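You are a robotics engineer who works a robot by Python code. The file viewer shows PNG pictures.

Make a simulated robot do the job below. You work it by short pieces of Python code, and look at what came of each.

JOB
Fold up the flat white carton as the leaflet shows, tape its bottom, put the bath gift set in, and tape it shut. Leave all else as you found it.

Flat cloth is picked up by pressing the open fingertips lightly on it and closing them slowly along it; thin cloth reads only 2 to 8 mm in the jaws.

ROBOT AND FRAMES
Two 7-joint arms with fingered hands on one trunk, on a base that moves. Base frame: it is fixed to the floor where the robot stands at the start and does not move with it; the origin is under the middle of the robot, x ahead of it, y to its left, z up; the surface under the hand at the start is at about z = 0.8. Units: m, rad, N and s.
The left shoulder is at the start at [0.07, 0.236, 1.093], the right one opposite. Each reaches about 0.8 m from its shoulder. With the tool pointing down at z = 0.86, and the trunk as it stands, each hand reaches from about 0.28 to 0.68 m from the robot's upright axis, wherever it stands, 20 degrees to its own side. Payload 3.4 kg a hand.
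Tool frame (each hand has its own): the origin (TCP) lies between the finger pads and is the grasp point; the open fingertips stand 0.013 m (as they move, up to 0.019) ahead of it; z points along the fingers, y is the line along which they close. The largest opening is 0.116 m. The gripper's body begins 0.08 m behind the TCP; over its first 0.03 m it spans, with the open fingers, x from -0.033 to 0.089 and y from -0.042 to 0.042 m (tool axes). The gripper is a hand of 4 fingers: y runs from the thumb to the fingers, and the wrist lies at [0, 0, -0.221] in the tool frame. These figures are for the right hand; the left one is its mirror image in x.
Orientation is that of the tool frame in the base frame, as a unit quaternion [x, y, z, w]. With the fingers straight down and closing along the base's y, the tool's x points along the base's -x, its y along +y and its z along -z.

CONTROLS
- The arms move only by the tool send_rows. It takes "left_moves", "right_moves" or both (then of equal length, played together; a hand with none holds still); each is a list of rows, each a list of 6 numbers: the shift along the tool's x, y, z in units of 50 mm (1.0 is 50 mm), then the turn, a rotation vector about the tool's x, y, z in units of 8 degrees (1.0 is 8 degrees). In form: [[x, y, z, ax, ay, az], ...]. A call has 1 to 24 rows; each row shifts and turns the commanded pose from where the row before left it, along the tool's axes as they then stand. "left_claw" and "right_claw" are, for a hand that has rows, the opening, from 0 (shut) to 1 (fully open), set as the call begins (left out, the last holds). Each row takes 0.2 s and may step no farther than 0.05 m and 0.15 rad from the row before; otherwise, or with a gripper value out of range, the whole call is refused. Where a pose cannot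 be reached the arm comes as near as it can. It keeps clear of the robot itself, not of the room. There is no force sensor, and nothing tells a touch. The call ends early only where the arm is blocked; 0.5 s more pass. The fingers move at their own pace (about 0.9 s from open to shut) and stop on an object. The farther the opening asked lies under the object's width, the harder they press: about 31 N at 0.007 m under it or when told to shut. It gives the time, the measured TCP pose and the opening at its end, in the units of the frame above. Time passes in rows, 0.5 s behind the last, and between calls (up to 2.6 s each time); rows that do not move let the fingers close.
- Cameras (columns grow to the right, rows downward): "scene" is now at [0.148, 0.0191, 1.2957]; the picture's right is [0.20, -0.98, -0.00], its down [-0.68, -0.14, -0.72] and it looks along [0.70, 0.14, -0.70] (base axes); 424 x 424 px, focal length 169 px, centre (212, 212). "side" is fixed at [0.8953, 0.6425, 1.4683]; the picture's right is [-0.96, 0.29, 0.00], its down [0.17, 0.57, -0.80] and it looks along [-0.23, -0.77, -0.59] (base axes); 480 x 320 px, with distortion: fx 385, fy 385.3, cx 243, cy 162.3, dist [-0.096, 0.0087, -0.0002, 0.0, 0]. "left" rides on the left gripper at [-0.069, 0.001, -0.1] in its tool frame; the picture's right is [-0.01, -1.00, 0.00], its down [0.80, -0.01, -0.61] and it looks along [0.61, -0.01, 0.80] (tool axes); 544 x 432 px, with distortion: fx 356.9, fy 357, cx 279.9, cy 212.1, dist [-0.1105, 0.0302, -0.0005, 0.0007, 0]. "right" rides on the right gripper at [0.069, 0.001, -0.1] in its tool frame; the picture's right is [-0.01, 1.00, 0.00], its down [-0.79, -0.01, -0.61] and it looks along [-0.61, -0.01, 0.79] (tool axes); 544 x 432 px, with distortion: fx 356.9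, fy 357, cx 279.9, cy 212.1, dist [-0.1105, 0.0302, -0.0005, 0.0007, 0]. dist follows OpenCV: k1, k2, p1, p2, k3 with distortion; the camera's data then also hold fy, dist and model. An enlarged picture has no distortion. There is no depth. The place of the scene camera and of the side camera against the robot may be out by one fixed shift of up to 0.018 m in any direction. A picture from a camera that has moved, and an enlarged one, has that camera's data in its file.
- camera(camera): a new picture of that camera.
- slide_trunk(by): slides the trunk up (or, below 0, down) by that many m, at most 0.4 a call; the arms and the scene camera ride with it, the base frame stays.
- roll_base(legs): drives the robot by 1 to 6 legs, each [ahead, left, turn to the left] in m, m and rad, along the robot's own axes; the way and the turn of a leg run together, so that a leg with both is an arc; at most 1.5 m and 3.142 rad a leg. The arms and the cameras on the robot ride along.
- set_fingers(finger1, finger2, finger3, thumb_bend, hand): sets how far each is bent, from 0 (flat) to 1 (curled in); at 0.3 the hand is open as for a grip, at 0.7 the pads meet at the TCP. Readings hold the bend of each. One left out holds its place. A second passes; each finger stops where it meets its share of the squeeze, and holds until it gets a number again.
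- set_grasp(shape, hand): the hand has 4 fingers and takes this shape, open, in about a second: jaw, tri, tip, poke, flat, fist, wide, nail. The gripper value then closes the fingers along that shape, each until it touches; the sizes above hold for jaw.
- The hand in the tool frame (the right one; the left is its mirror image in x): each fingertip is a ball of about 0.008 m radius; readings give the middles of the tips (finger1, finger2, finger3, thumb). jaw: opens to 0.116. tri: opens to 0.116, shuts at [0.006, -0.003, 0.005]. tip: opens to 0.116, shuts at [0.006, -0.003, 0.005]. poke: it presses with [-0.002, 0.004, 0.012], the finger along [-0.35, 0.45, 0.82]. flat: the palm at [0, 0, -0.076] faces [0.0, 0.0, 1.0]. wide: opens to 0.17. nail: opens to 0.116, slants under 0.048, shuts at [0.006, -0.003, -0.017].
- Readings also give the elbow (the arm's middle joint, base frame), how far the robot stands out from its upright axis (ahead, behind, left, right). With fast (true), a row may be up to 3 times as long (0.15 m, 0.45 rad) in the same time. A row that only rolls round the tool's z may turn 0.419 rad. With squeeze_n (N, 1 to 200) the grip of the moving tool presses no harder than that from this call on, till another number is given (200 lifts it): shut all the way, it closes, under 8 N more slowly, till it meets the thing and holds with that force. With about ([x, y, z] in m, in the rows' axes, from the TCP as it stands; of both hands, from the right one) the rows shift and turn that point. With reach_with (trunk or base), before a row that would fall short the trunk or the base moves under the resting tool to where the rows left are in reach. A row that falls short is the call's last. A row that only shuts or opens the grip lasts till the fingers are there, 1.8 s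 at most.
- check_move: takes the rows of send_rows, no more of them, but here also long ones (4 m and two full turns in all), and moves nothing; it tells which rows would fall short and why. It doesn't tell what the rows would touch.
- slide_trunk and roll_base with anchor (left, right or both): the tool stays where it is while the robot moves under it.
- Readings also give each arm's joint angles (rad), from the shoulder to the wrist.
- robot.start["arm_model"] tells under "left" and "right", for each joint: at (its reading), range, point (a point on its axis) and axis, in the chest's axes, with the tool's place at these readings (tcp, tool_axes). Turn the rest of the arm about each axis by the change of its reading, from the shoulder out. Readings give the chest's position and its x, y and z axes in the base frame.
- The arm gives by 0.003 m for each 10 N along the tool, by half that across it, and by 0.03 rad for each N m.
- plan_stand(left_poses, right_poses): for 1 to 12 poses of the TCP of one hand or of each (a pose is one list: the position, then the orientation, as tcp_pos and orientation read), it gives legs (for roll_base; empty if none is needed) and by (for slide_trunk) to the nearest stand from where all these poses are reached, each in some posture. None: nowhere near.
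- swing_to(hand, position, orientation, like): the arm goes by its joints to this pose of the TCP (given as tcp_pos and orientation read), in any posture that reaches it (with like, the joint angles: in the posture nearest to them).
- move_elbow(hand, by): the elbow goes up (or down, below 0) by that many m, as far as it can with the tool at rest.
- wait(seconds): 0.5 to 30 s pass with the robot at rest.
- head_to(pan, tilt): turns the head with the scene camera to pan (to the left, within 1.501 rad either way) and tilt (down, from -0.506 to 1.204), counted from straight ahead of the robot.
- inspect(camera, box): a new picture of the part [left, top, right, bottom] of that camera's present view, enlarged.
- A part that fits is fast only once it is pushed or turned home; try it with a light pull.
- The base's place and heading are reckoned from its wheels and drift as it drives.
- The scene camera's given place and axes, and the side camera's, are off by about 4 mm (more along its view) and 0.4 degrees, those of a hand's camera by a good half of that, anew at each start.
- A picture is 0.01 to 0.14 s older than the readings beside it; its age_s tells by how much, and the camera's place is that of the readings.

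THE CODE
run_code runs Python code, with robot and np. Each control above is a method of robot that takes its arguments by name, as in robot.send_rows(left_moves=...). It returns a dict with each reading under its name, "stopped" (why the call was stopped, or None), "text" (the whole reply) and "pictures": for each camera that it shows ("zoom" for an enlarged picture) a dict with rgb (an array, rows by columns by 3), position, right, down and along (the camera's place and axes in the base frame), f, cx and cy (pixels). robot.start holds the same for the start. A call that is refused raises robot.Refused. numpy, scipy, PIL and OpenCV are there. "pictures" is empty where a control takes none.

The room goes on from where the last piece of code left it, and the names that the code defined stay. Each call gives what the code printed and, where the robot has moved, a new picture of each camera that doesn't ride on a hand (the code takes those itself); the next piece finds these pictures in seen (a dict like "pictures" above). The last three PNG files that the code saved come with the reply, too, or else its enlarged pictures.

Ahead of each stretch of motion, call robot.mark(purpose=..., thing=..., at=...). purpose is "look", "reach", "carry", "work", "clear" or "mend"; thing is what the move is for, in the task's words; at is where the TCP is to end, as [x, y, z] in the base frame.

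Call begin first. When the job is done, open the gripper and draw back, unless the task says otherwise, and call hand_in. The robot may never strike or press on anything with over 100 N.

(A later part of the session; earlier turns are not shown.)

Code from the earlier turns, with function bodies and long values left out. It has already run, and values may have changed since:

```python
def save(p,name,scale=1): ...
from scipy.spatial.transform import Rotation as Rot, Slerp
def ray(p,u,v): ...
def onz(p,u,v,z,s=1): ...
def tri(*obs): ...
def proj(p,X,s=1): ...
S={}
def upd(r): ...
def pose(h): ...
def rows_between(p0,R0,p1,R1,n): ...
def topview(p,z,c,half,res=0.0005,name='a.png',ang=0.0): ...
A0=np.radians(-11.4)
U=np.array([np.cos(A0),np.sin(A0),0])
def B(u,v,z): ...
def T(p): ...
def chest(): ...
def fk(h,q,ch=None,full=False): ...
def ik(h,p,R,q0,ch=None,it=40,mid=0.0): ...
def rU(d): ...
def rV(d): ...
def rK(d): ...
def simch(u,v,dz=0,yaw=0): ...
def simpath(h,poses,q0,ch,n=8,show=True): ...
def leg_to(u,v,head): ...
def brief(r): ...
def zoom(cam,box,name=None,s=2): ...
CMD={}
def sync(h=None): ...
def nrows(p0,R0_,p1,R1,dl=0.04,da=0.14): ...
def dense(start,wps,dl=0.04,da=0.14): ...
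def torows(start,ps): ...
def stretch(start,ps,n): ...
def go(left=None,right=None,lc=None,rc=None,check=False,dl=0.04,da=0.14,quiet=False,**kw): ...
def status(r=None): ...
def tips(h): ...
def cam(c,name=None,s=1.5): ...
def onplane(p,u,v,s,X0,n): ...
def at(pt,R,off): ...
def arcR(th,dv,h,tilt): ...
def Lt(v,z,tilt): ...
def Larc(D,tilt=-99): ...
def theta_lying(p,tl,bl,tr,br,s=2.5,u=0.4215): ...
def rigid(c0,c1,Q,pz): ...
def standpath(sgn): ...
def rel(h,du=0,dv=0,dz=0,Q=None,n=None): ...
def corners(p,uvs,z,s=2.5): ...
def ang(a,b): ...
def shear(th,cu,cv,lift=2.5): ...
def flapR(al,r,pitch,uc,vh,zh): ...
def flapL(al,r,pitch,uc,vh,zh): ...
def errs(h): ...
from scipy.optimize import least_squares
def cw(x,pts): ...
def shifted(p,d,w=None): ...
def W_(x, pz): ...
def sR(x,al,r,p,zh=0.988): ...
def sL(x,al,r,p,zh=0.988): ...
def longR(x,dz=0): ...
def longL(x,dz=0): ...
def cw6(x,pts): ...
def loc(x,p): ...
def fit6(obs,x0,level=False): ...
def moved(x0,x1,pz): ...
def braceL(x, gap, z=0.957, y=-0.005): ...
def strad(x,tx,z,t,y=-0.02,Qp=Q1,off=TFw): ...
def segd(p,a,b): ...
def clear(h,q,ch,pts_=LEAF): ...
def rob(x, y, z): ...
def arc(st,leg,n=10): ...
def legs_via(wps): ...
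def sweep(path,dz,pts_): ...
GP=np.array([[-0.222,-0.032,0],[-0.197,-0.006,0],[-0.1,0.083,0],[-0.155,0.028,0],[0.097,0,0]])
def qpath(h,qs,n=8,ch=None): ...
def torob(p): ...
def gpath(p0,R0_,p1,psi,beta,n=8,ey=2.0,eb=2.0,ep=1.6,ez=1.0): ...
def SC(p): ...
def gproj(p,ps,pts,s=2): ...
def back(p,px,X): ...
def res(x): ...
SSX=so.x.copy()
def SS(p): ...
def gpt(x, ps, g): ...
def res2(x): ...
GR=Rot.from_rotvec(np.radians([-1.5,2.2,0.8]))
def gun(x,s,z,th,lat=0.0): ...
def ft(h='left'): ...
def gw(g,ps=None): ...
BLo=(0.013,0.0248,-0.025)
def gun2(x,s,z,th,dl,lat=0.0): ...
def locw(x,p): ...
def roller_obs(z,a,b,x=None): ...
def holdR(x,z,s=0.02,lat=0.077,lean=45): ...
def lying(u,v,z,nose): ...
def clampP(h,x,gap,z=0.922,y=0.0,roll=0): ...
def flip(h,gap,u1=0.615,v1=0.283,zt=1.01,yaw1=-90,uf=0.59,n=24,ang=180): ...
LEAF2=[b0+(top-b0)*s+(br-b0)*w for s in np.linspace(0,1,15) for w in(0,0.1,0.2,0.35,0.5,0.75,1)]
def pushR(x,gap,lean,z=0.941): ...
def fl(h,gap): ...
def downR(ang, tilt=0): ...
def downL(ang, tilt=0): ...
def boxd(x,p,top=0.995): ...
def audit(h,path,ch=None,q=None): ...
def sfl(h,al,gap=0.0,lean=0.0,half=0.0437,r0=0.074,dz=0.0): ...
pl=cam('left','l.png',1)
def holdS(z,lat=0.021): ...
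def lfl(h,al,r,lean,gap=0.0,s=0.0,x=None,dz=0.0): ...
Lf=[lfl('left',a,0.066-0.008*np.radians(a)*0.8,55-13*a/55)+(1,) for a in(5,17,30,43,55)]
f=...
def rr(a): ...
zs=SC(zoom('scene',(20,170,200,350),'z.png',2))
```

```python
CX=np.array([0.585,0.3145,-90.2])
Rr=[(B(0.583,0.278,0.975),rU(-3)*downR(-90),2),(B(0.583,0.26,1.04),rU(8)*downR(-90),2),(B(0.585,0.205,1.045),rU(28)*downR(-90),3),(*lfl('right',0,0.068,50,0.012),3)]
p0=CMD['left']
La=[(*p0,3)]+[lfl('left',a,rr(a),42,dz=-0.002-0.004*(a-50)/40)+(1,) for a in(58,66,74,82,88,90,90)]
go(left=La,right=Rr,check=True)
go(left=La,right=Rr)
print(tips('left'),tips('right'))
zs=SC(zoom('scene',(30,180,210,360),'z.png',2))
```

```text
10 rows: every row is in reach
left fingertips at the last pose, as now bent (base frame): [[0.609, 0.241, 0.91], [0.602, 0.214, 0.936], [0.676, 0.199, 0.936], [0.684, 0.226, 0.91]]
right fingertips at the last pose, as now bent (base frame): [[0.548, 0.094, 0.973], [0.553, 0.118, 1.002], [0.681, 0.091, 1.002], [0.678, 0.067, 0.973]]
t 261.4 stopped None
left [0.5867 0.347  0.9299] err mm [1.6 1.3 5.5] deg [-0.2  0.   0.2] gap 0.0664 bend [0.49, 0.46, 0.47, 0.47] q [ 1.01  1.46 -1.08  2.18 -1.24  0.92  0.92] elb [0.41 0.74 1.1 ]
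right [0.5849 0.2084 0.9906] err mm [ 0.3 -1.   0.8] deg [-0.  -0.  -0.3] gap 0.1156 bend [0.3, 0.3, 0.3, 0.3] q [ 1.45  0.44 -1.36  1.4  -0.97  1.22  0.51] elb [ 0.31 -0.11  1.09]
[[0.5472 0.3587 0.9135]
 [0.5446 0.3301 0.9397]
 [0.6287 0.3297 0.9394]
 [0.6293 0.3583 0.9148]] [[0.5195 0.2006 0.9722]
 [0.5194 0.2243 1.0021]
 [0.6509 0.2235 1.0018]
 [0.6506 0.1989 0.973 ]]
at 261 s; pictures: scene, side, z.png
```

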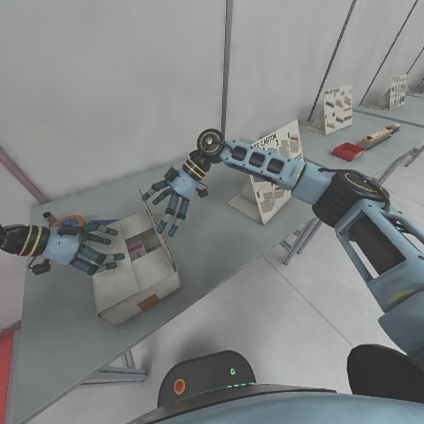

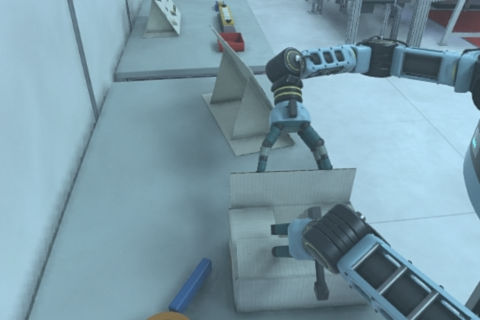

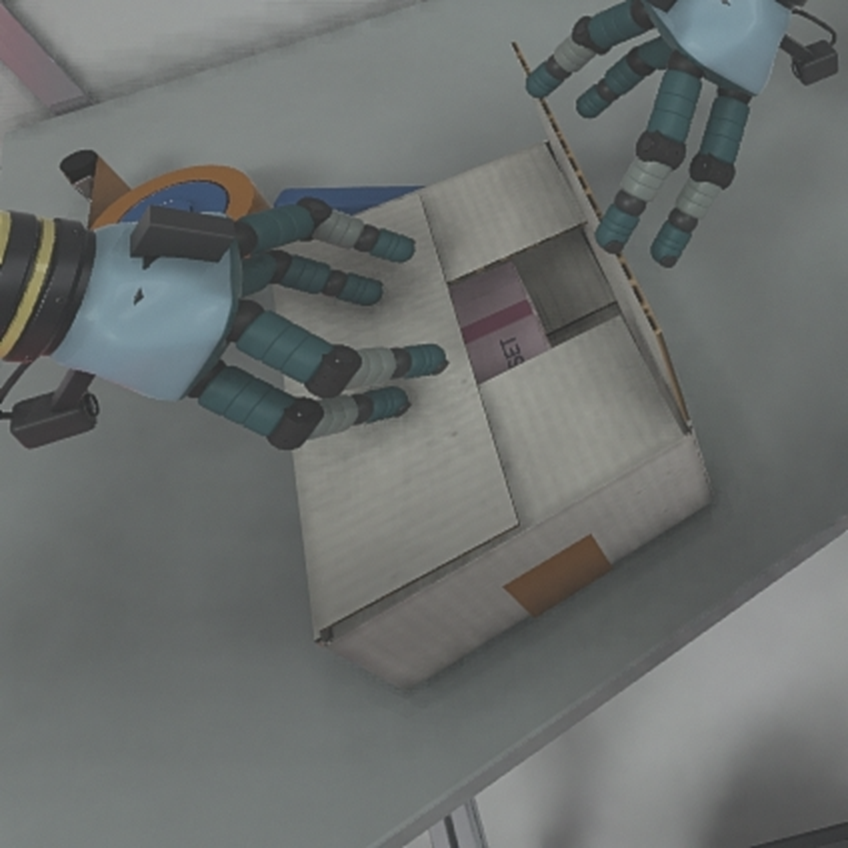

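```python
for a,zz in[((317,641),0.903),((690,428),0.903),((549,143),0.903),((513,42),0.993),((519,523),0.9055),((420,192),0.9055)]: print(a,T(onz(zs,*a,zz,2)))
def r2(a): return 0.068-0.008*np.radians(a)
Rr=[lfl('right',0,0.068,50,0.002)+(1,)]+[lfl('right',a,r2(a),50,dz=-0.001)+(1,) for a in(10,21,32,44)]
go(right=Rr,left=[rel('left',dz=-0.0015,n=1),rel('left',dz=-0.0015,n=4)])
print(tips('right'))
zs=SC(zoom('scene',(30,180,210,360),'z.png',2))
```

```text
(317, 641) [0.4501 0.4077 0.903 ]
(690, 428) [0.4565 0.2243 0.903 ]
(549, 143) [0.713  0.2263 0.903 ]
(513, 42) [0.716  0.2248 0.993 ]
(519, 523) [0.4532 0.316  0.9055]
(420, 192) [0.7082 0.3157 0.9055]
t 262.9 stopped None
left [0.5866 0.3468 0.9295] err mm [1.5 1.1 6.6] deg [0.  0.  0.3] gap 0.0664 bend [0.49, 0.46, 0.47, 0.47] q [ 1.01  1.45 -1.08  2.18 -1.24  0.93  0.92] elb [0.41 0.75 1.1 ]
right [0.585  0.2641 0.9752] err mm [ 0.2 -3.   3. ] deg [-0.2  0.  -0.2] gap 0.1156 bend [0.29, 0.3, 0.3, 0.3] q [ 1.44  0.32 -1.4   1.39 -1.02  1.13  0.58] elb [ 0.33 -0.08  1.09]
[[0.5181 0.2548 0.9581]
 [0.5194 0.2799 0.9867]
 [0.6509 0.2794 0.9864]
 [0.6513 0.2554 0.9586]]
at 263 s; pictures: scene, side, z.png
```

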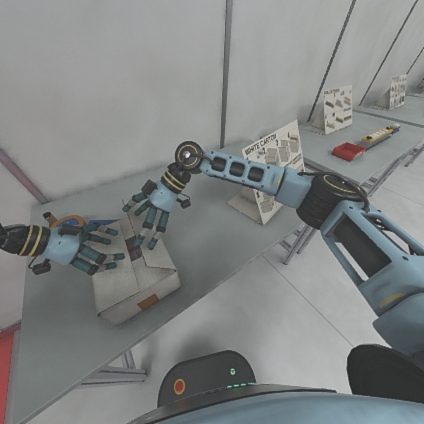

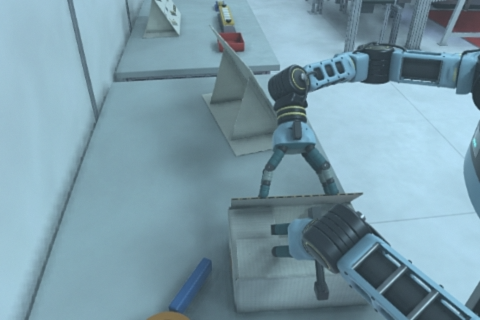

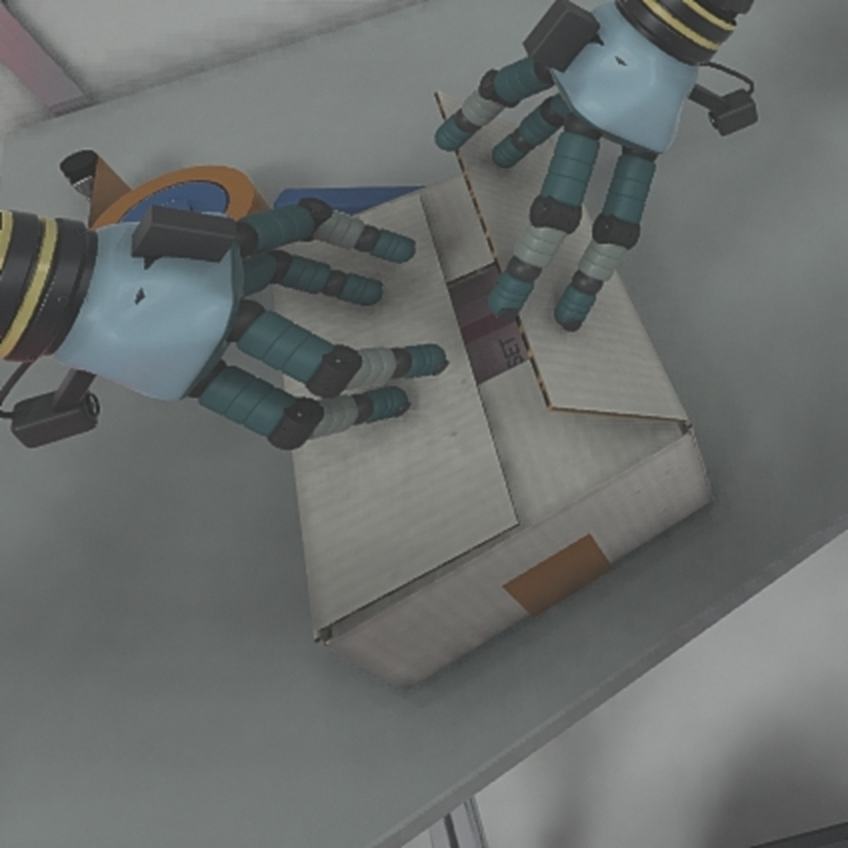

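```python
CX=np.array([0.583,0.3158,-90.0])
Rr=[lfl('right',a,r2(a),50,dz=-0.001-0.003*(a-44)/46,s=0.002)+(1,) for a in(55,66,76,85,90)]
go(right=Rr)
print(tips('right'))
zs=SC(zoom('scene',(30,180,210,360),'z.png',2))
```

```text
t 264.6 stopped None
left [0.5864 0.3469 0.9295] err mm [1.3 1.2 6.6] deg [-0.2  0.1  0.2] gap 0.0665 bend [0.49, 0.46, 0.47, 0.47] q [ 1.01  1.45 -1.08  2.17 -1.24  0.93  0.92] elb [0.41 0.75 1.1 ]
right [0.5848 0.2898 0.9311] err mm [-0.2  1.7  3.3] deg [ 0.2 -0.1  0. ] gap 0.1152 bend [0.29, 0.3, 0.3, 0.3] q [ 1.36  0.26 -1.44  1.36 -1.06  1.06  0.54] elb [ 0.34 -0.06  1.07]
[[0.5179 0.28   0.9138]
 [0.519  0.305  0.9425]
 [0.6505 0.3055 0.9426]
 [0.6511 0.2816 0.9147]]
at 265 s; pictures: scene, side, z.png
```

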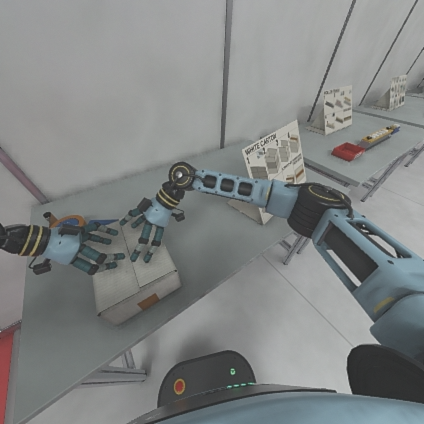

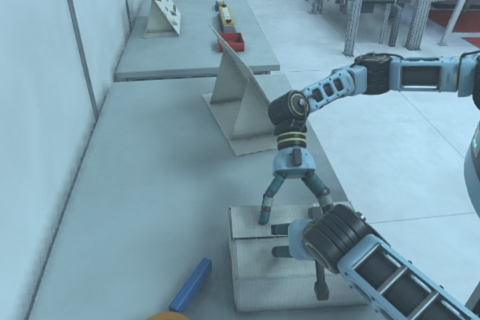

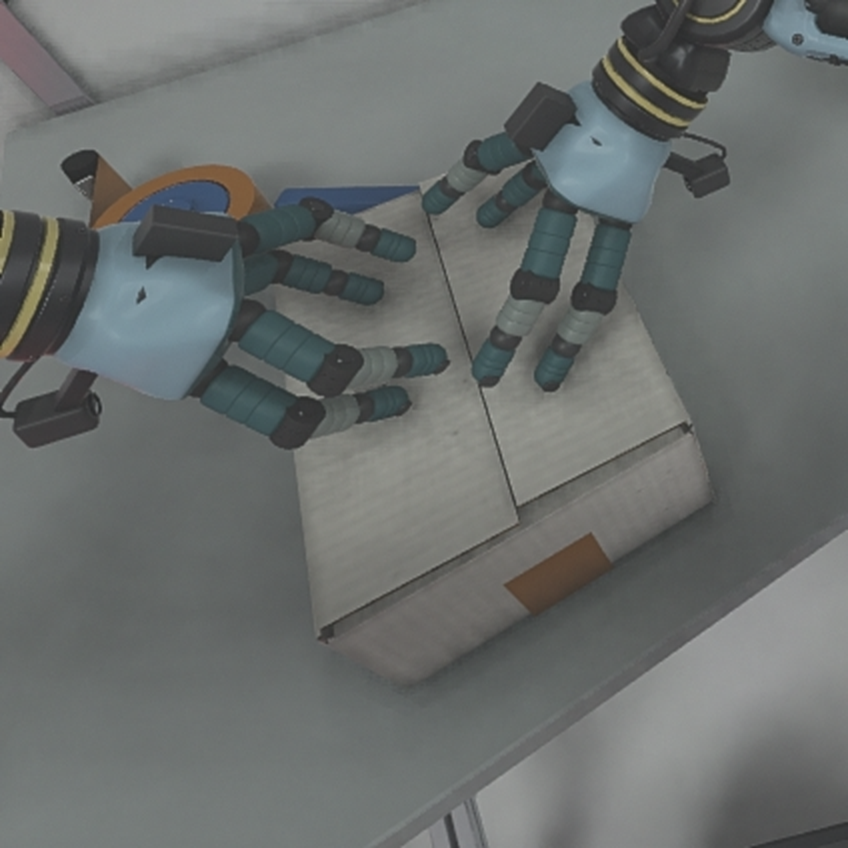

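```python
def lyingH(u,v,z,nose): return (B(u,v,z),downL(nose))
GP2=lyingH(0.811,0.391,0.832,62)
La=[lfl('left',a,rr(a),42,g,s=0.002)+(1,) for a,g in((80,0),(62,0.001),(46,0.004),(40,0.02))]
Rr=[lfl('right',a,r2(a),50,g,s=0.002)+(1,) for a,g in((80,0),(62,0.001),(46,0.004),(40,0.02))]
La+=[(B(0.66,0.42,1.01),rK(-8)*rU(-28)*downR(-90),3),(B(0.77,0.41,0.99),rK(-22)*rU(-8)*downR(-90),3),(GP2[0]+[0,0,0.06],GP2[1],3)]
PRp=rob(0.40,-0.12,1.07);QRp=downR(-35-15,22)
Rr+=[(B(0.56,0.19,1.03),Slerp([0,1],Rot.concatenate([Rr[-1][1],QRp]))(0.4),4),(PRp,QRp,5)]
print(T(PRp));audit('right',Rr[3:]);audit('left',La[3:]+[GP2])
go(left=La,right=Rr,check=True)
```

```text
[0.4524 0.0656 1.07  ]
right [(np.float64(0.0), 0.207, 0.0), (np.float64(0.03), 0.263, 0.0), (np.float64(0.119), 0.258, 0.0)] [ 1.96  0.91 -1.42  2.22 -1.41  1.57  0.3 ]
left [(np.float64(0.0), 0.509, 0.0), (np.float64(0.017), 0.54, 0.0), (np.float64(0.003), 0.546, 0.0), (np.float64(0.016), 0.533, 0.0), (np.float64(0.016), 0.533, 0.0)] [ 1.34  0.46 -1.26  0.67 -1.86  1.54  0.04]
13 rows: every row is in reach
left fingertips at the last pose, as now bent (base frame): [[0.855, 0.262, 0.889], [0.828, 0.235, 0.889], [0.893, 0.181, 0.889], [0.917, 0.209, 0.889]]
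right fingertips at the last pose, as now bent (base frame): [[0.411, -0.075, 1.052], [0.395, -0.042, 1.042], [0.504, 0.023, 1.08], [0.52, -0.009, 1.09]]
at 265 s; pictures: scene, side
```

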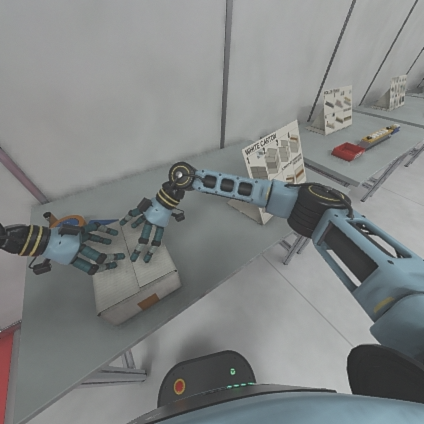

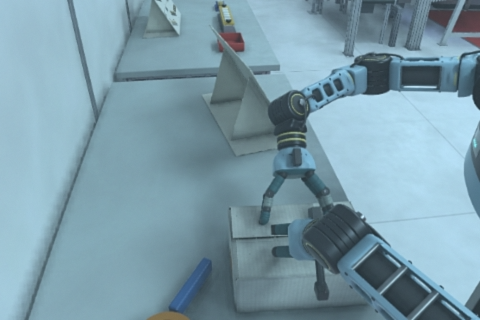

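```python
robot.mark(purpose='clear',thing='carton top long flaps',at=La[3][0].tolist())
go(left=La[:4],right=Rr[:4],quiet=True)
robot.mark(purpose='reach',thing='tape gun',at=GP2[0].tolist())
go(left=La[4:],right=Rr[4:],lc=0.45,rc=0.66)
pl=cam('left','l.png',1.5)
im=topview(pl,0.844,GP2[0][:2]+B(-0.014,-0.026,0)[:2],0.1,0.00025,'a.png',ang=A0+np.radians(62))
```

```text
Traceback (most recent call last):
  File "code156", line 5, in <module>
    go(left=La[4:],right=Rr[4:],lc=0.45,rc=0.66)
    ~~^^^^^^^^^^^^^^^^^^^^^^^^^^^^^^^^^^^^^^^^^^
  File "code19", line 40, in go
    r=upd(robot.send_rows(**a,**kw))
          ~~~~~~~~~~~~~~~^^^^^^^^^^
Refused: row 5 steps farther than a row can; nothing moved
at 266 s; pictures: scene, side
```

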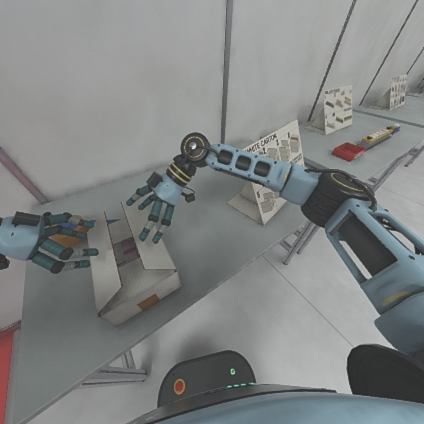

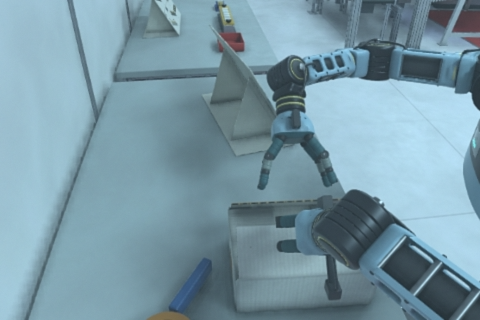

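```python
go(left=[w[:2] for w in La[4:]],right=[w[:2] for w in Rr[4:]],lc=0.45,rc=0.66,dl=0.045)
pl=cam('left','l.png',1.5)
im=topview(pl,0.844,GP2[0][:2],0.1,0.00025,'a.png',ang=A0+np.radians(62))
```

```text
t 268.8 stopped None
left [0.8113 0.3903 0.8908] err mm [ 0.3 -0.7 -1.2] deg [-0.1  0.3 -0. ] gap 0.052 bend [0.52, 0.52, 0.52, 0.52] q [ 1.45  0.52 -1.29  0.76 -1.8   1.65  0.08] elb [0.54 0.53 1.1 ]
right [0.4519 0.0636 1.0687] err mm [-0.5 -2.  -1.3] deg [ 0.2 -0.1  0.1] gap 0.0769 bend [0.43, 0.44, 0.43, 0.43] q [ 1.94  0.92 -1.39  2.24 -1.42  1.58  0.31] elb [ 0.2  -0.18  1.2 ]
at 269 s; pictures: scene, side, l.png, a.png
```

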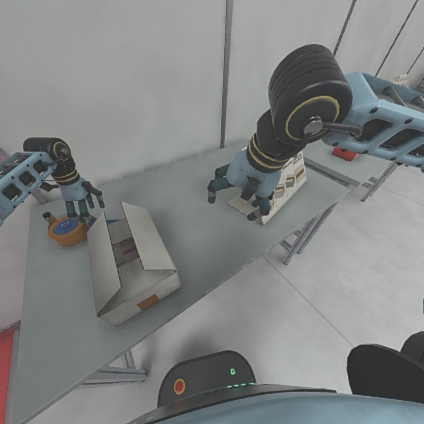

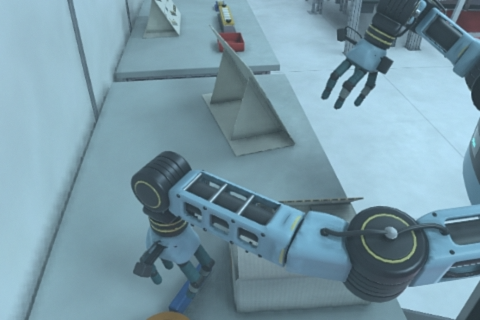

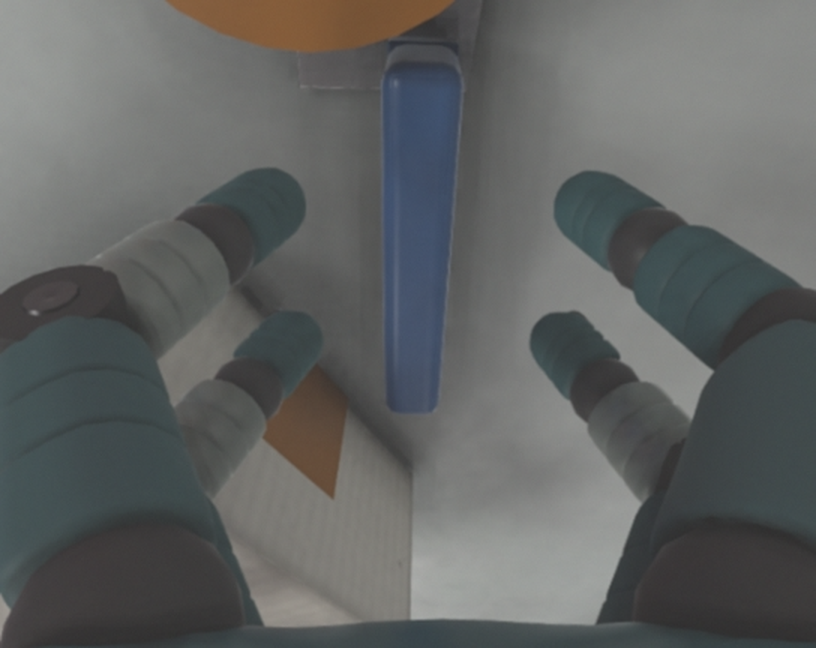

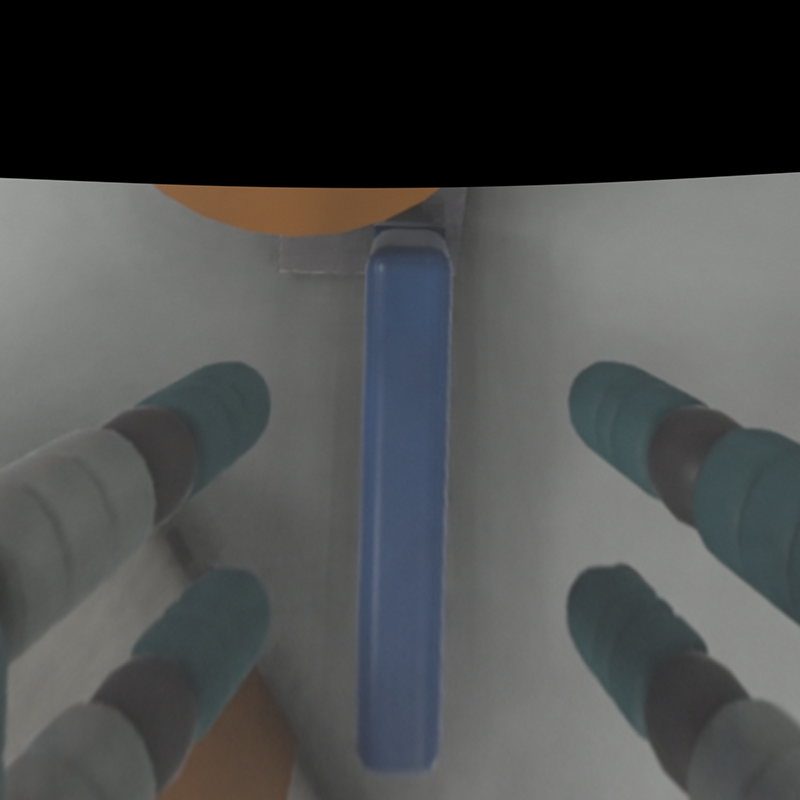

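```python
n_=np.radians(61);pg=B(0.811,0.391,0.832)+B(np.cos(n_),np.sin(n_),0)*0.003+B(-np.sin(n_),np.cos(n_),0)*0.001
Qg=downL(60.8)
go(left=[(pg,Qg,3)],lc=0.40,quiet=True)
go(left=[(pg,Qg,1)],lc=0.0)
print(ft())
pl=cam('left','l.png',1.5)
```

```text
t 272.0 stopped None
left [0.8106 0.3907 0.8325] err mm [-1.  -3.4  0.5] deg [-0.3 -0.   0. ] gap 0.0172 bend [0.64, 0.65, 0.66, 0.64] q [ 1.35  0.51 -1.31  0.73 -1.81  1.53  0.04] elb [0.54 0.53 1.07]
right [0.4521 0.0635 1.0686] err mm [-0.4 -2.1 -1.4] deg [ 0.2 -0.2  0. ] gap 0.0769 bend [0.43, 0.44, 0.43, 0.43] q [ 1.94  0.92 -1.39  2.24 -1.42  1.58  0.31] elb [ 0.2  -0.18  1.2 ]
('pivot 0.9 deg', [[-0.0189, 0.0161, 0.0046], [0.0187, 0.016, 0.0038], [0.0182, -0.0145, 0.0039], [-0.0192, -0.0158, 0.0042]])
at 272 s; pictures: scene, side, l.png
```

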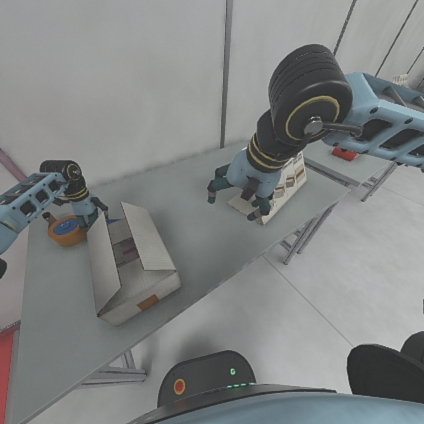

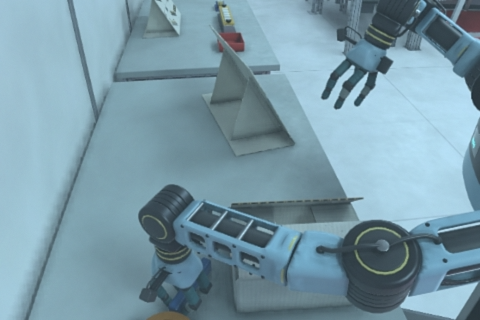

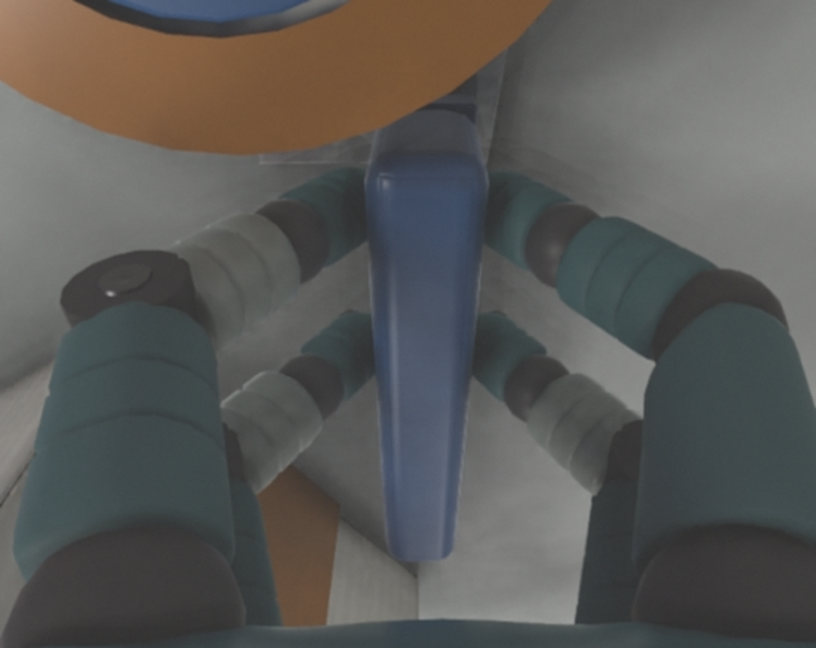

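```python
robot.mark(purpose='carry',thing='tape gun',at=B(0.32,0.31,1.02).tolist())
L=[(pg+[0,0,0.015],Qg,2),(B(0.80,0.41,0.93),Qg),(B(0.75,0.47,1.02),rV(-8)*Qg)]
audit('left',L)
r=go(left=L)
pl7=cam('left','l.png',1.5)
legs,path=legs_via([(0.06,0.34,15)])
CP3=np.vstack([cw(CX,[(sx*w,y,z_) for y in np.linspace(-0.134,0.134,7)]) for sx in(1,-1) for w,z_ in((0.093,0.906),(0.03,0.97))])
print(sweep(path,0,CP3),sweep(path,0,LEAF2))
if not r['stopped']:
    r=upd(robot.roll_base(legs=legs));sync();brief(r)
    zA=SC(zoom('scene',(180,170,300,290),'z.png',2))
```

```text
left [(np.float64(0.017), 0.536, 0.0), (np.float64(0.015), 0.548, 0.0), (np.float64(0.074), 0.594, 0.0)] [ 1.58  0.99 -1.22  1.45 -1.71  1.83  0.26]
t 274.3 stopped None
left [0.7503 0.4701 1.0217] err mm [0.3 0.1 1.7] deg [-0.8  0.3  0.1] gap 0.0173 bend [0.64, 0.64, 0.66, 0.64] q [ 1.56  1.   -1.17  1.46 -1.72  1.85  0.26] elb [0.5  0.66 1.13]
right [0.4526 0.0638 1.0686] err mm [ 0.2 -1.7 -1.4] deg [ 0.2 -0.1  0.1] gap 0.0769 bend [0.43, 0.44, 0.43, 0.43] q [ 1.94  0.92 -1.39  2.24 -1.42  1.58  0.31] elb [ 0.2  -0.18  1.2 ]
{'left': np.float64(0.161), 'right': np.float64(0.103)} {'left': np.float64(0.636), 'right': np.float64(0.275)}
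t 276.5 stopped None
left [0.4935 0.8256 1.0215] gap 0.0178 q [1.56, 0.993, -1.178, 1.459, -1.724, 1.854, 0.264] elbow [0.18 0.84 1.13]
right [0.48   0.3222 1.068 ] gap 0.0769 q [1.944, 0.916, -1.391, 2.239, -1.421, 1.585, 0.309] elbow [ 0.4  -0.02  1.2 ]
base [0.0572 0.3387] 14.4 chest z 1.1225
at 277 s; pictures: scene, side, l.png, z.png
```

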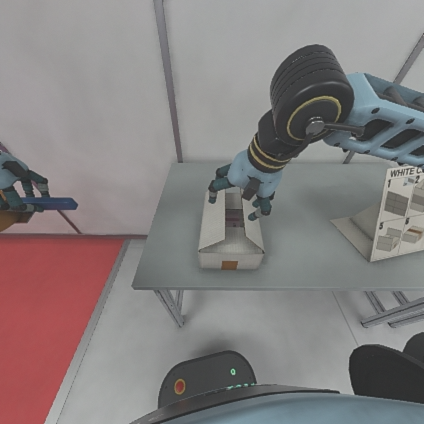

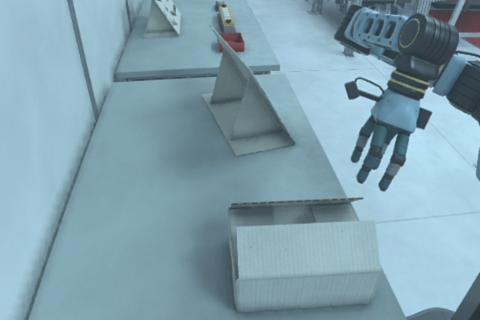

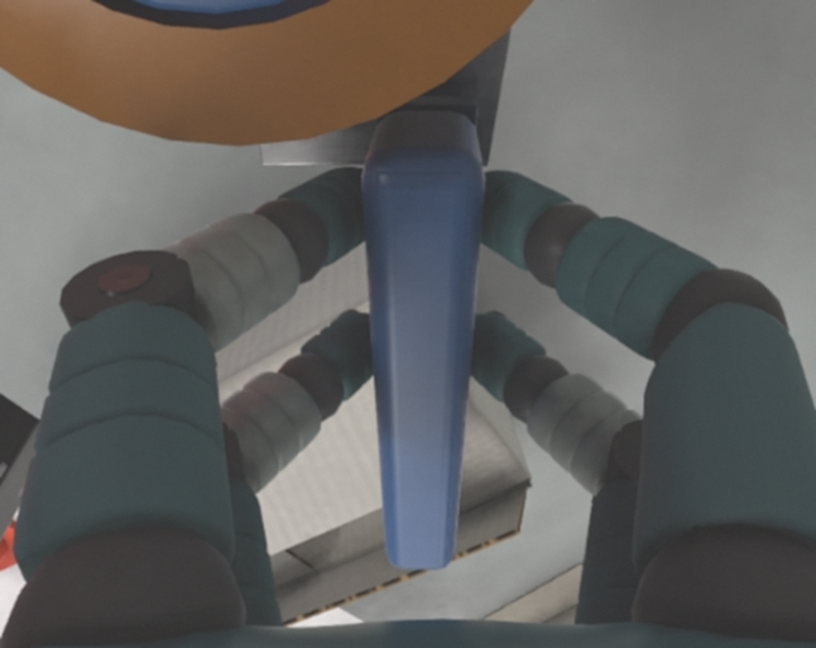

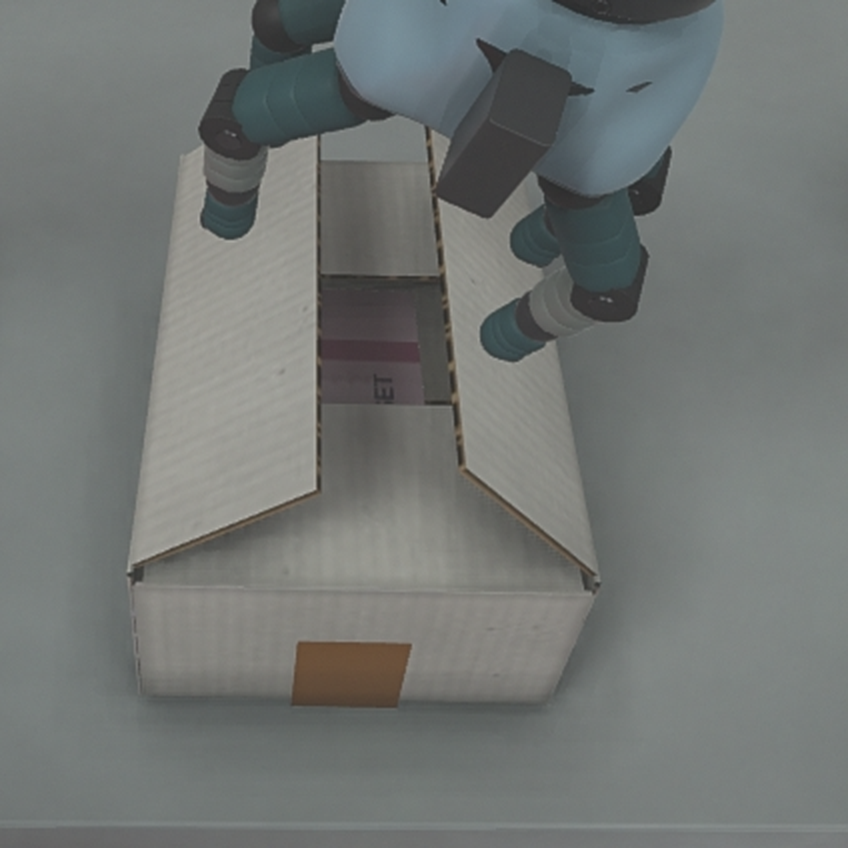

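```python
for a,zz in[((128,575),0.903),((599,586),0.903),((180,155),0.903),((143,696),0.8),((552,704),0.8),((319,490),0.968),((463,466),0.968),((299,642),0.852),((411,644),0.852),((360,590),0.901),((375,161),0.901)]: print(a,T(onz(zA,*a,zz,2)))
print(np.round(proj(zA,[B(*t) for t in tips('right')],2)))
```

```text
(128, 575) [0.4503 0.4074 0.903 ]
(599, 586) [0.4565 0.2225 0.903 ]
(180, 155) [0.7133 0.4087 0.903 ]
(143, 696) [0.4503 0.4058 0.8   ]
(552, 704) [0.4575 0.22   0.8   ]
(319, 490) [0.4491 0.3364 0.968 ]
(463, 466) [0.4627 0.2848 0.968 ]
(299, 642) [0.4532 0.3375 0.852 ]
(411, 644) [0.4551 0.2901 0.852 ]
(360, 590) [0.4503 0.3161 0.901 ]
(375, 161) [0.7176 0.3017 0.901 ]
[[531. 241.]
 [503. 336.]
 [221. 217.]
 [268. 124.]]
at 277 s; pictures: none, as the robot has not moved
```

```python
CX=np.array([0.584,0.3155,-89.8])
def strd(z,s=0.07,lat=0.0):
    Q=rK(CX[2]+90)*downR(0,22);return (cw(CX,(lat,s,z))[0]-Q.apply([-0.019,0,0.005]),Q)
GOFF=np.array([-0.2005,-0.034,0.010])
L=[gun(CX,-0.15,0.975,-12,lat=-0.16)]
Rr=[strd(1.03,0.03),strd(0.988)]
simpath('left',L,S['left_joint angles'],chest());simpath('right',Rr+[strd(0.906)],S['right_joint angles'],chest())
for p,R in dense(CMD['left'],L)[::3]:
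    g=p+R.apply(GP);print(np.round(T(p),2),'zmin %.2f'%g[:,2].min(),'carton %.2f'%min(boxd(CX,x,0.97) for x in g))
robot.mark(purpose='reach',thing='carton top long flaps',at=Rr[-1][0].tolist())
go(left=L,right=Rr,dl=0.045)
pr=cam('right','r.png',1.5)
zM=zoom('side',(370,230,480,320),'z2.png',2); poseM=pose('left')
print(gproj(SS(zM),poseM,[GOFF+GR.apply([0,0,-0.025]),GOFF+GR.apply([0,0,0.025]),GOFF+GR.apply(BLo)]))
zT=zoom('side',(215,140,325,240),'z.png',2)
print(np.round(proj(SS(zT),[B(*t) for t in tips('right')],2)))
```

```text
left [0.361  0.4762 1.1653] q [ 1.09  1.25 -0.87  2.22 -0.25  0.91  0.19] err 0.000 elbow [0.11 0.86 1.09]
right [0.6297 0.3157 1.0418] q [ 1.88  0.69 -1.57  1.7  -1.68  1.61 -0.33] err 0.000 elbow [0.44 0.04 1.19]
right [0.6697 0.3158 0.9998] q [ 1.8   0.65 -1.62  1.57 -1.74  1.51 -0.4 ] err 0.000 elbow [0.44 0.05 1.17]
right [0.6697 0.3158 0.9178] q [ 1.67  0.66 -1.7   1.61 -1.86  1.36 -0.34] err 0.000 elbow [0.45 0.05 1.14]
[0.48 0.8  1.03] zmin 1.02 carton 0.30
[0.45 0.71 1.07] zmin 0.97 carton 0.26
[0.42 0.62 1.11] zmin 0.94 carton 0.26
[0.38 0.53 1.14] zmin 0.94 carton 0.19
t 279.6 stopped None
left [0.359  0.4779 1.1654] err mm [-1.9  1.7  0.1] deg [ 0.8  0.4 -0. ] gap 0.0177 bend [0.64, 0.64, 0.66, 0.64] q [ 1.02  1.24 -0.77  2.24 -0.29  0.92  0.26] elb [0.1  0.85 1.08]
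right [0.6675 0.3154 1.0006] err mm [-2.2 -0.4  0.8] deg [0.2 0.  0. ] gap 0.0769 bend [0.43, 0.44, 0.43, 0.43] q [ 1.82  0.66 -1.63  1.59 -1.73  1.51 -0.39] elb [0.44 0.04 1.17]
[[521. 438.]
 [416. 254.]
 [649. 408.]]
[[306. 288.]
 [425. 317.]
 [475. 554.]
 [337. 518.]]
at 280 s; pictures: scene, side, r.png, z2.png, z.png
```

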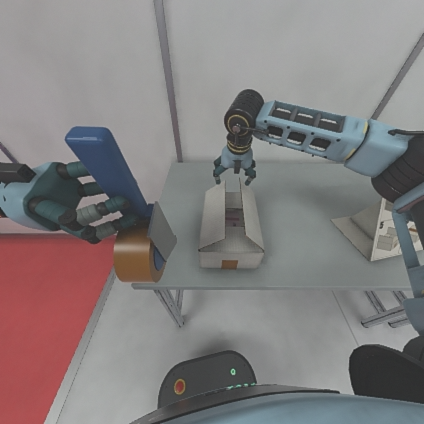

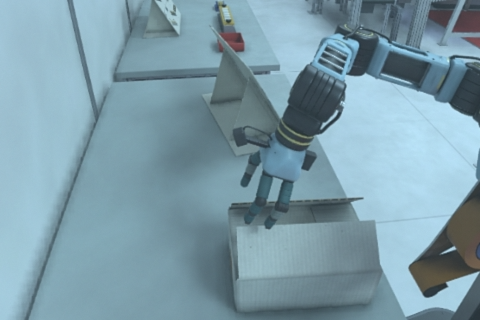

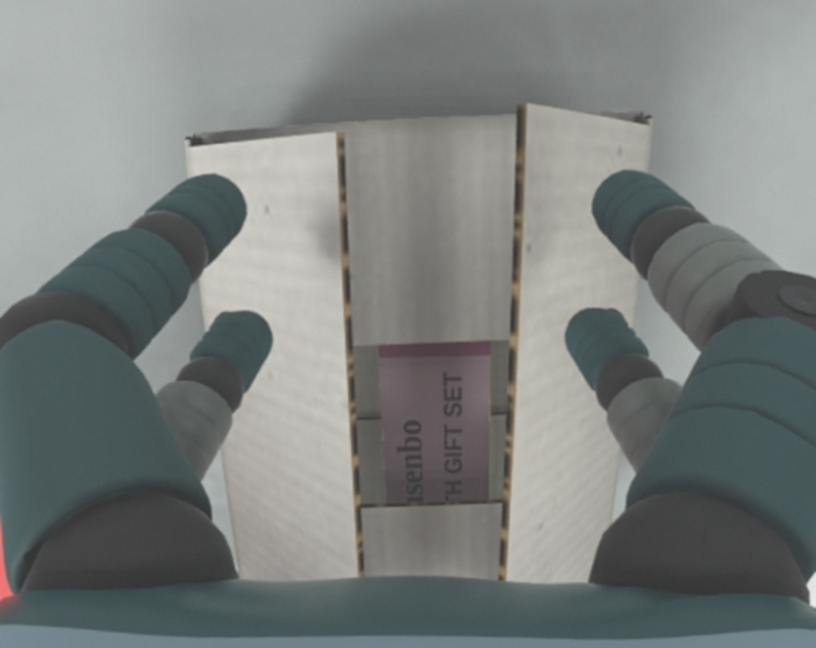

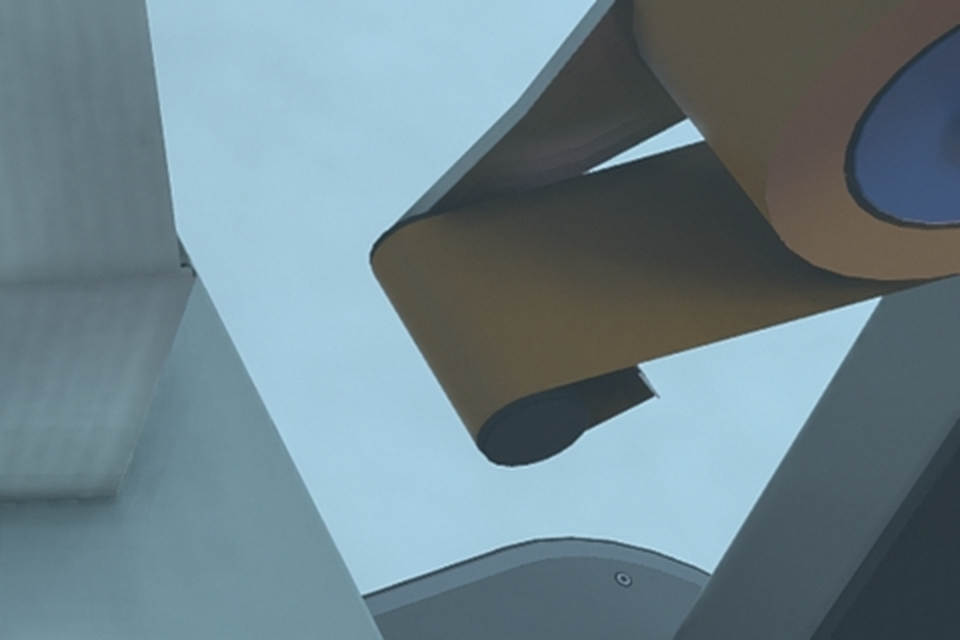

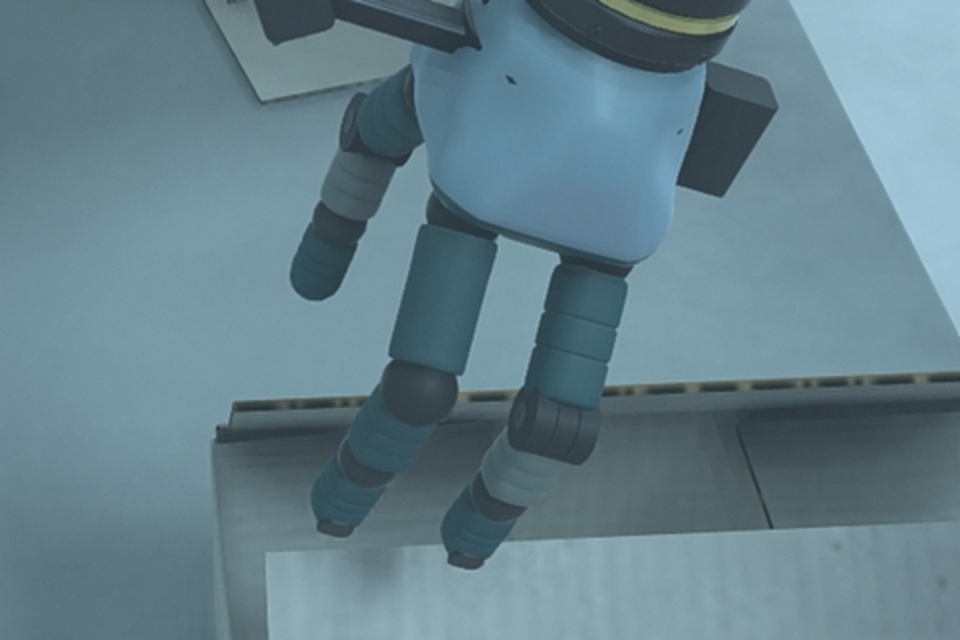

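```python
tR=[B(*t) for t in tips('right')]
obsS=[(zT,tR[0],(318,272)),(zT,tR[2],(473,535)),(zT,tR[3],(342,500)),(zM,B(0.4503,0.4074,0.903),(193,268)),(zM,B(0.4503,0.4058,0.8),(118,497)),(zT,B(0.7185,0.2235,0.903),(216,430))]
x_old=SSX.copy()
def res(x): return np.r_[np.ravel([proj(shifted(p,x[:3],x[3:]),X,2)[0]-b for p,X,b in obsS]),(x[3:]-x_old[3:])*1500,(x[:3]-x_old[:3])*600]
so=least_squares(res,x_old,x_scale=0.01,loss='soft_l1',f_scale=5);print(so.x,np.round(so.fun,1));SSX=so.x.copy()
print(gproj(SS(zM),poseM,[GOFF+GR.apply([0,0,-0.025]),GOFF+GR.apply([0,0,0.025]),GOFF+GR.apply(BLo)]),'obs 533 426, 657 397')
X=gw((0,0,-0.025));Y=onplane(SS(zM),533,426,2,X,poseM[1].apply([0,0,1]));print(poseM[1].inv().apply(Y-X))
for a,zz in[((187,138),0.903),((651,117),0.903),((430,118),0.901)]: print(T(onz(pr,*a,zz,1.5)))
zN2=SC(zoom('scene',(125,195,205,275),'a.png',2))
print(gproj(zN2,poseM,[GOFF+GR.apply([0,0,0.025]),GOFF+GR.apply([0.013,0.0248,0.025])]))
```

```text
[-0.008   0.0028 -0.0183  0.0038  0.0149  0.0067] [ -4.    0.6  11.    2.1   3.3   1.1   3.6   2.7  -6.8  -6.6 -16.   -2.7  -2.   -1.6   3.    0.8   1.5  -2.5]
[[532. 420.]
 [427. 237.]
 [661. 390.]] obs 533 426, 657 397
[-0.0021  0.0012 -0.    ]
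[0.7105 0.4078 0.903 ]
[0.7172 0.2253 0.903 ]
[0.7161 0.3115 0.901 ]
[[543. 486.]
 [513. 570.]]
at 280 s; pictures: a.png
```

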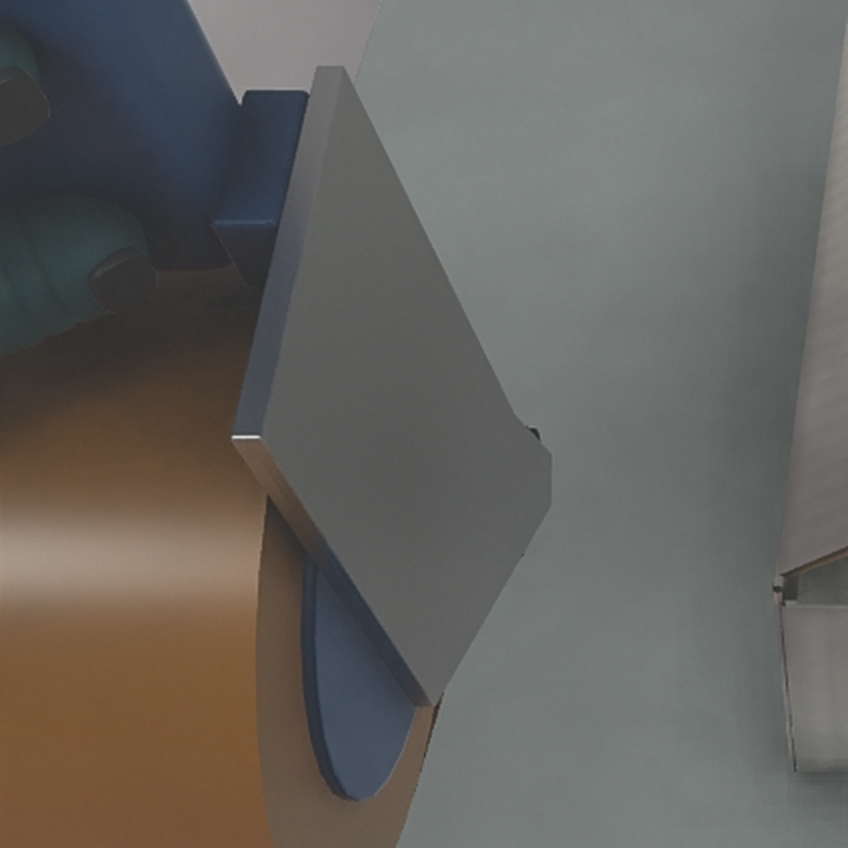

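```python
GOFF=np.array([-0.2015,-0.034,0.010])
robot.mark(purpose='work',thing='carton top long flaps',at=strd(0.9065)[0].tolist())
L=[gun(CX,-0.165,0.945,-17,lat=-0.115),gun(CX,-0.172,0.90,-24,lat=-0.055),gun(CX,-0.165,0.857,-29,lat=0)]
simpath('left',L+[gun(CX,-0.1195,0.854,-30)],S['left_joint angles'],chest())
go(left=[(*L[0],2)],right=[(*strd(0.963),2)],quiet=True)
go(left=[(*L[1],3),(*L[2],3)],right=[(*strd(0.916),4),(*strd(0.9065),2)],rc=0.34)
print(tips('right'))
pr=cam('right','r.png',1.5)
z=zoom('side',(220,140,480,320),'z2.png',2)
```

```text
left [0.3295 0.431  1.1292] q [ 0.91  1.23 -0.82  2.41 -0.37  0.73  0.11] err 0.000 elbow [0.1  0.85 1.07]
left [0.301  0.3709 1.072 ] q [ 0.83  1.11 -1.03  2.51 -0.67  0.5   0.01] err 0.015 elbow [0.12 0.84 1.03]
left [0.2936 0.3159 1.0186] q [ 0.84  0.91 -1.32  2.49 -1.01  0.33 -0.  ] err 0.014 elbow [0.16 0.81 1.  ]
left [0.3363 0.316  1.0134] q [ 0.82  0.82 -1.24  2.33 -0.94  0.43 -0.08] err 0.000 elbow [0.18 0.8  0.98]
!! None ['left hand out of reach, approached as far as the arm can: row 2 (row 2: joint 4 at its end (1 is at the shoulder); short by 0.009 m and 0.017 rad)']
t 282.1 stopped None
left [0.3122 0.396  1.0971] err mm [18.6 80.1 78.5] deg [ 0.2  8.2 -0.5] gap 0.0177 bend [0.64, 0.64, 0.66, 0.64] q [ 0.82  1.17 -0.9   2.51 -0.54  0.6   0.04] elb [0.11 0.85 1.05]
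right [0.6668 0.316  0.9539] err mm [-3.   0.2 35.6] deg [ 0.1 -0.  -0.1] gap 0.0403 bend [0.6, 0.56, 0.57, 0.56] q [ 1.73  0.68 -1.67  1.63 -1.81  1.42 -0.34] elb [0.44 0.04 1.16]
[[0.6848 0.2925 0.9583]
 [0.6512 0.2875 0.9428]
 [0.6508 0.3431 0.9429]
 [0.6853 0.3416 0.959 ]]
at 282 s; pictures: scene, side, r.png, z2.png
```

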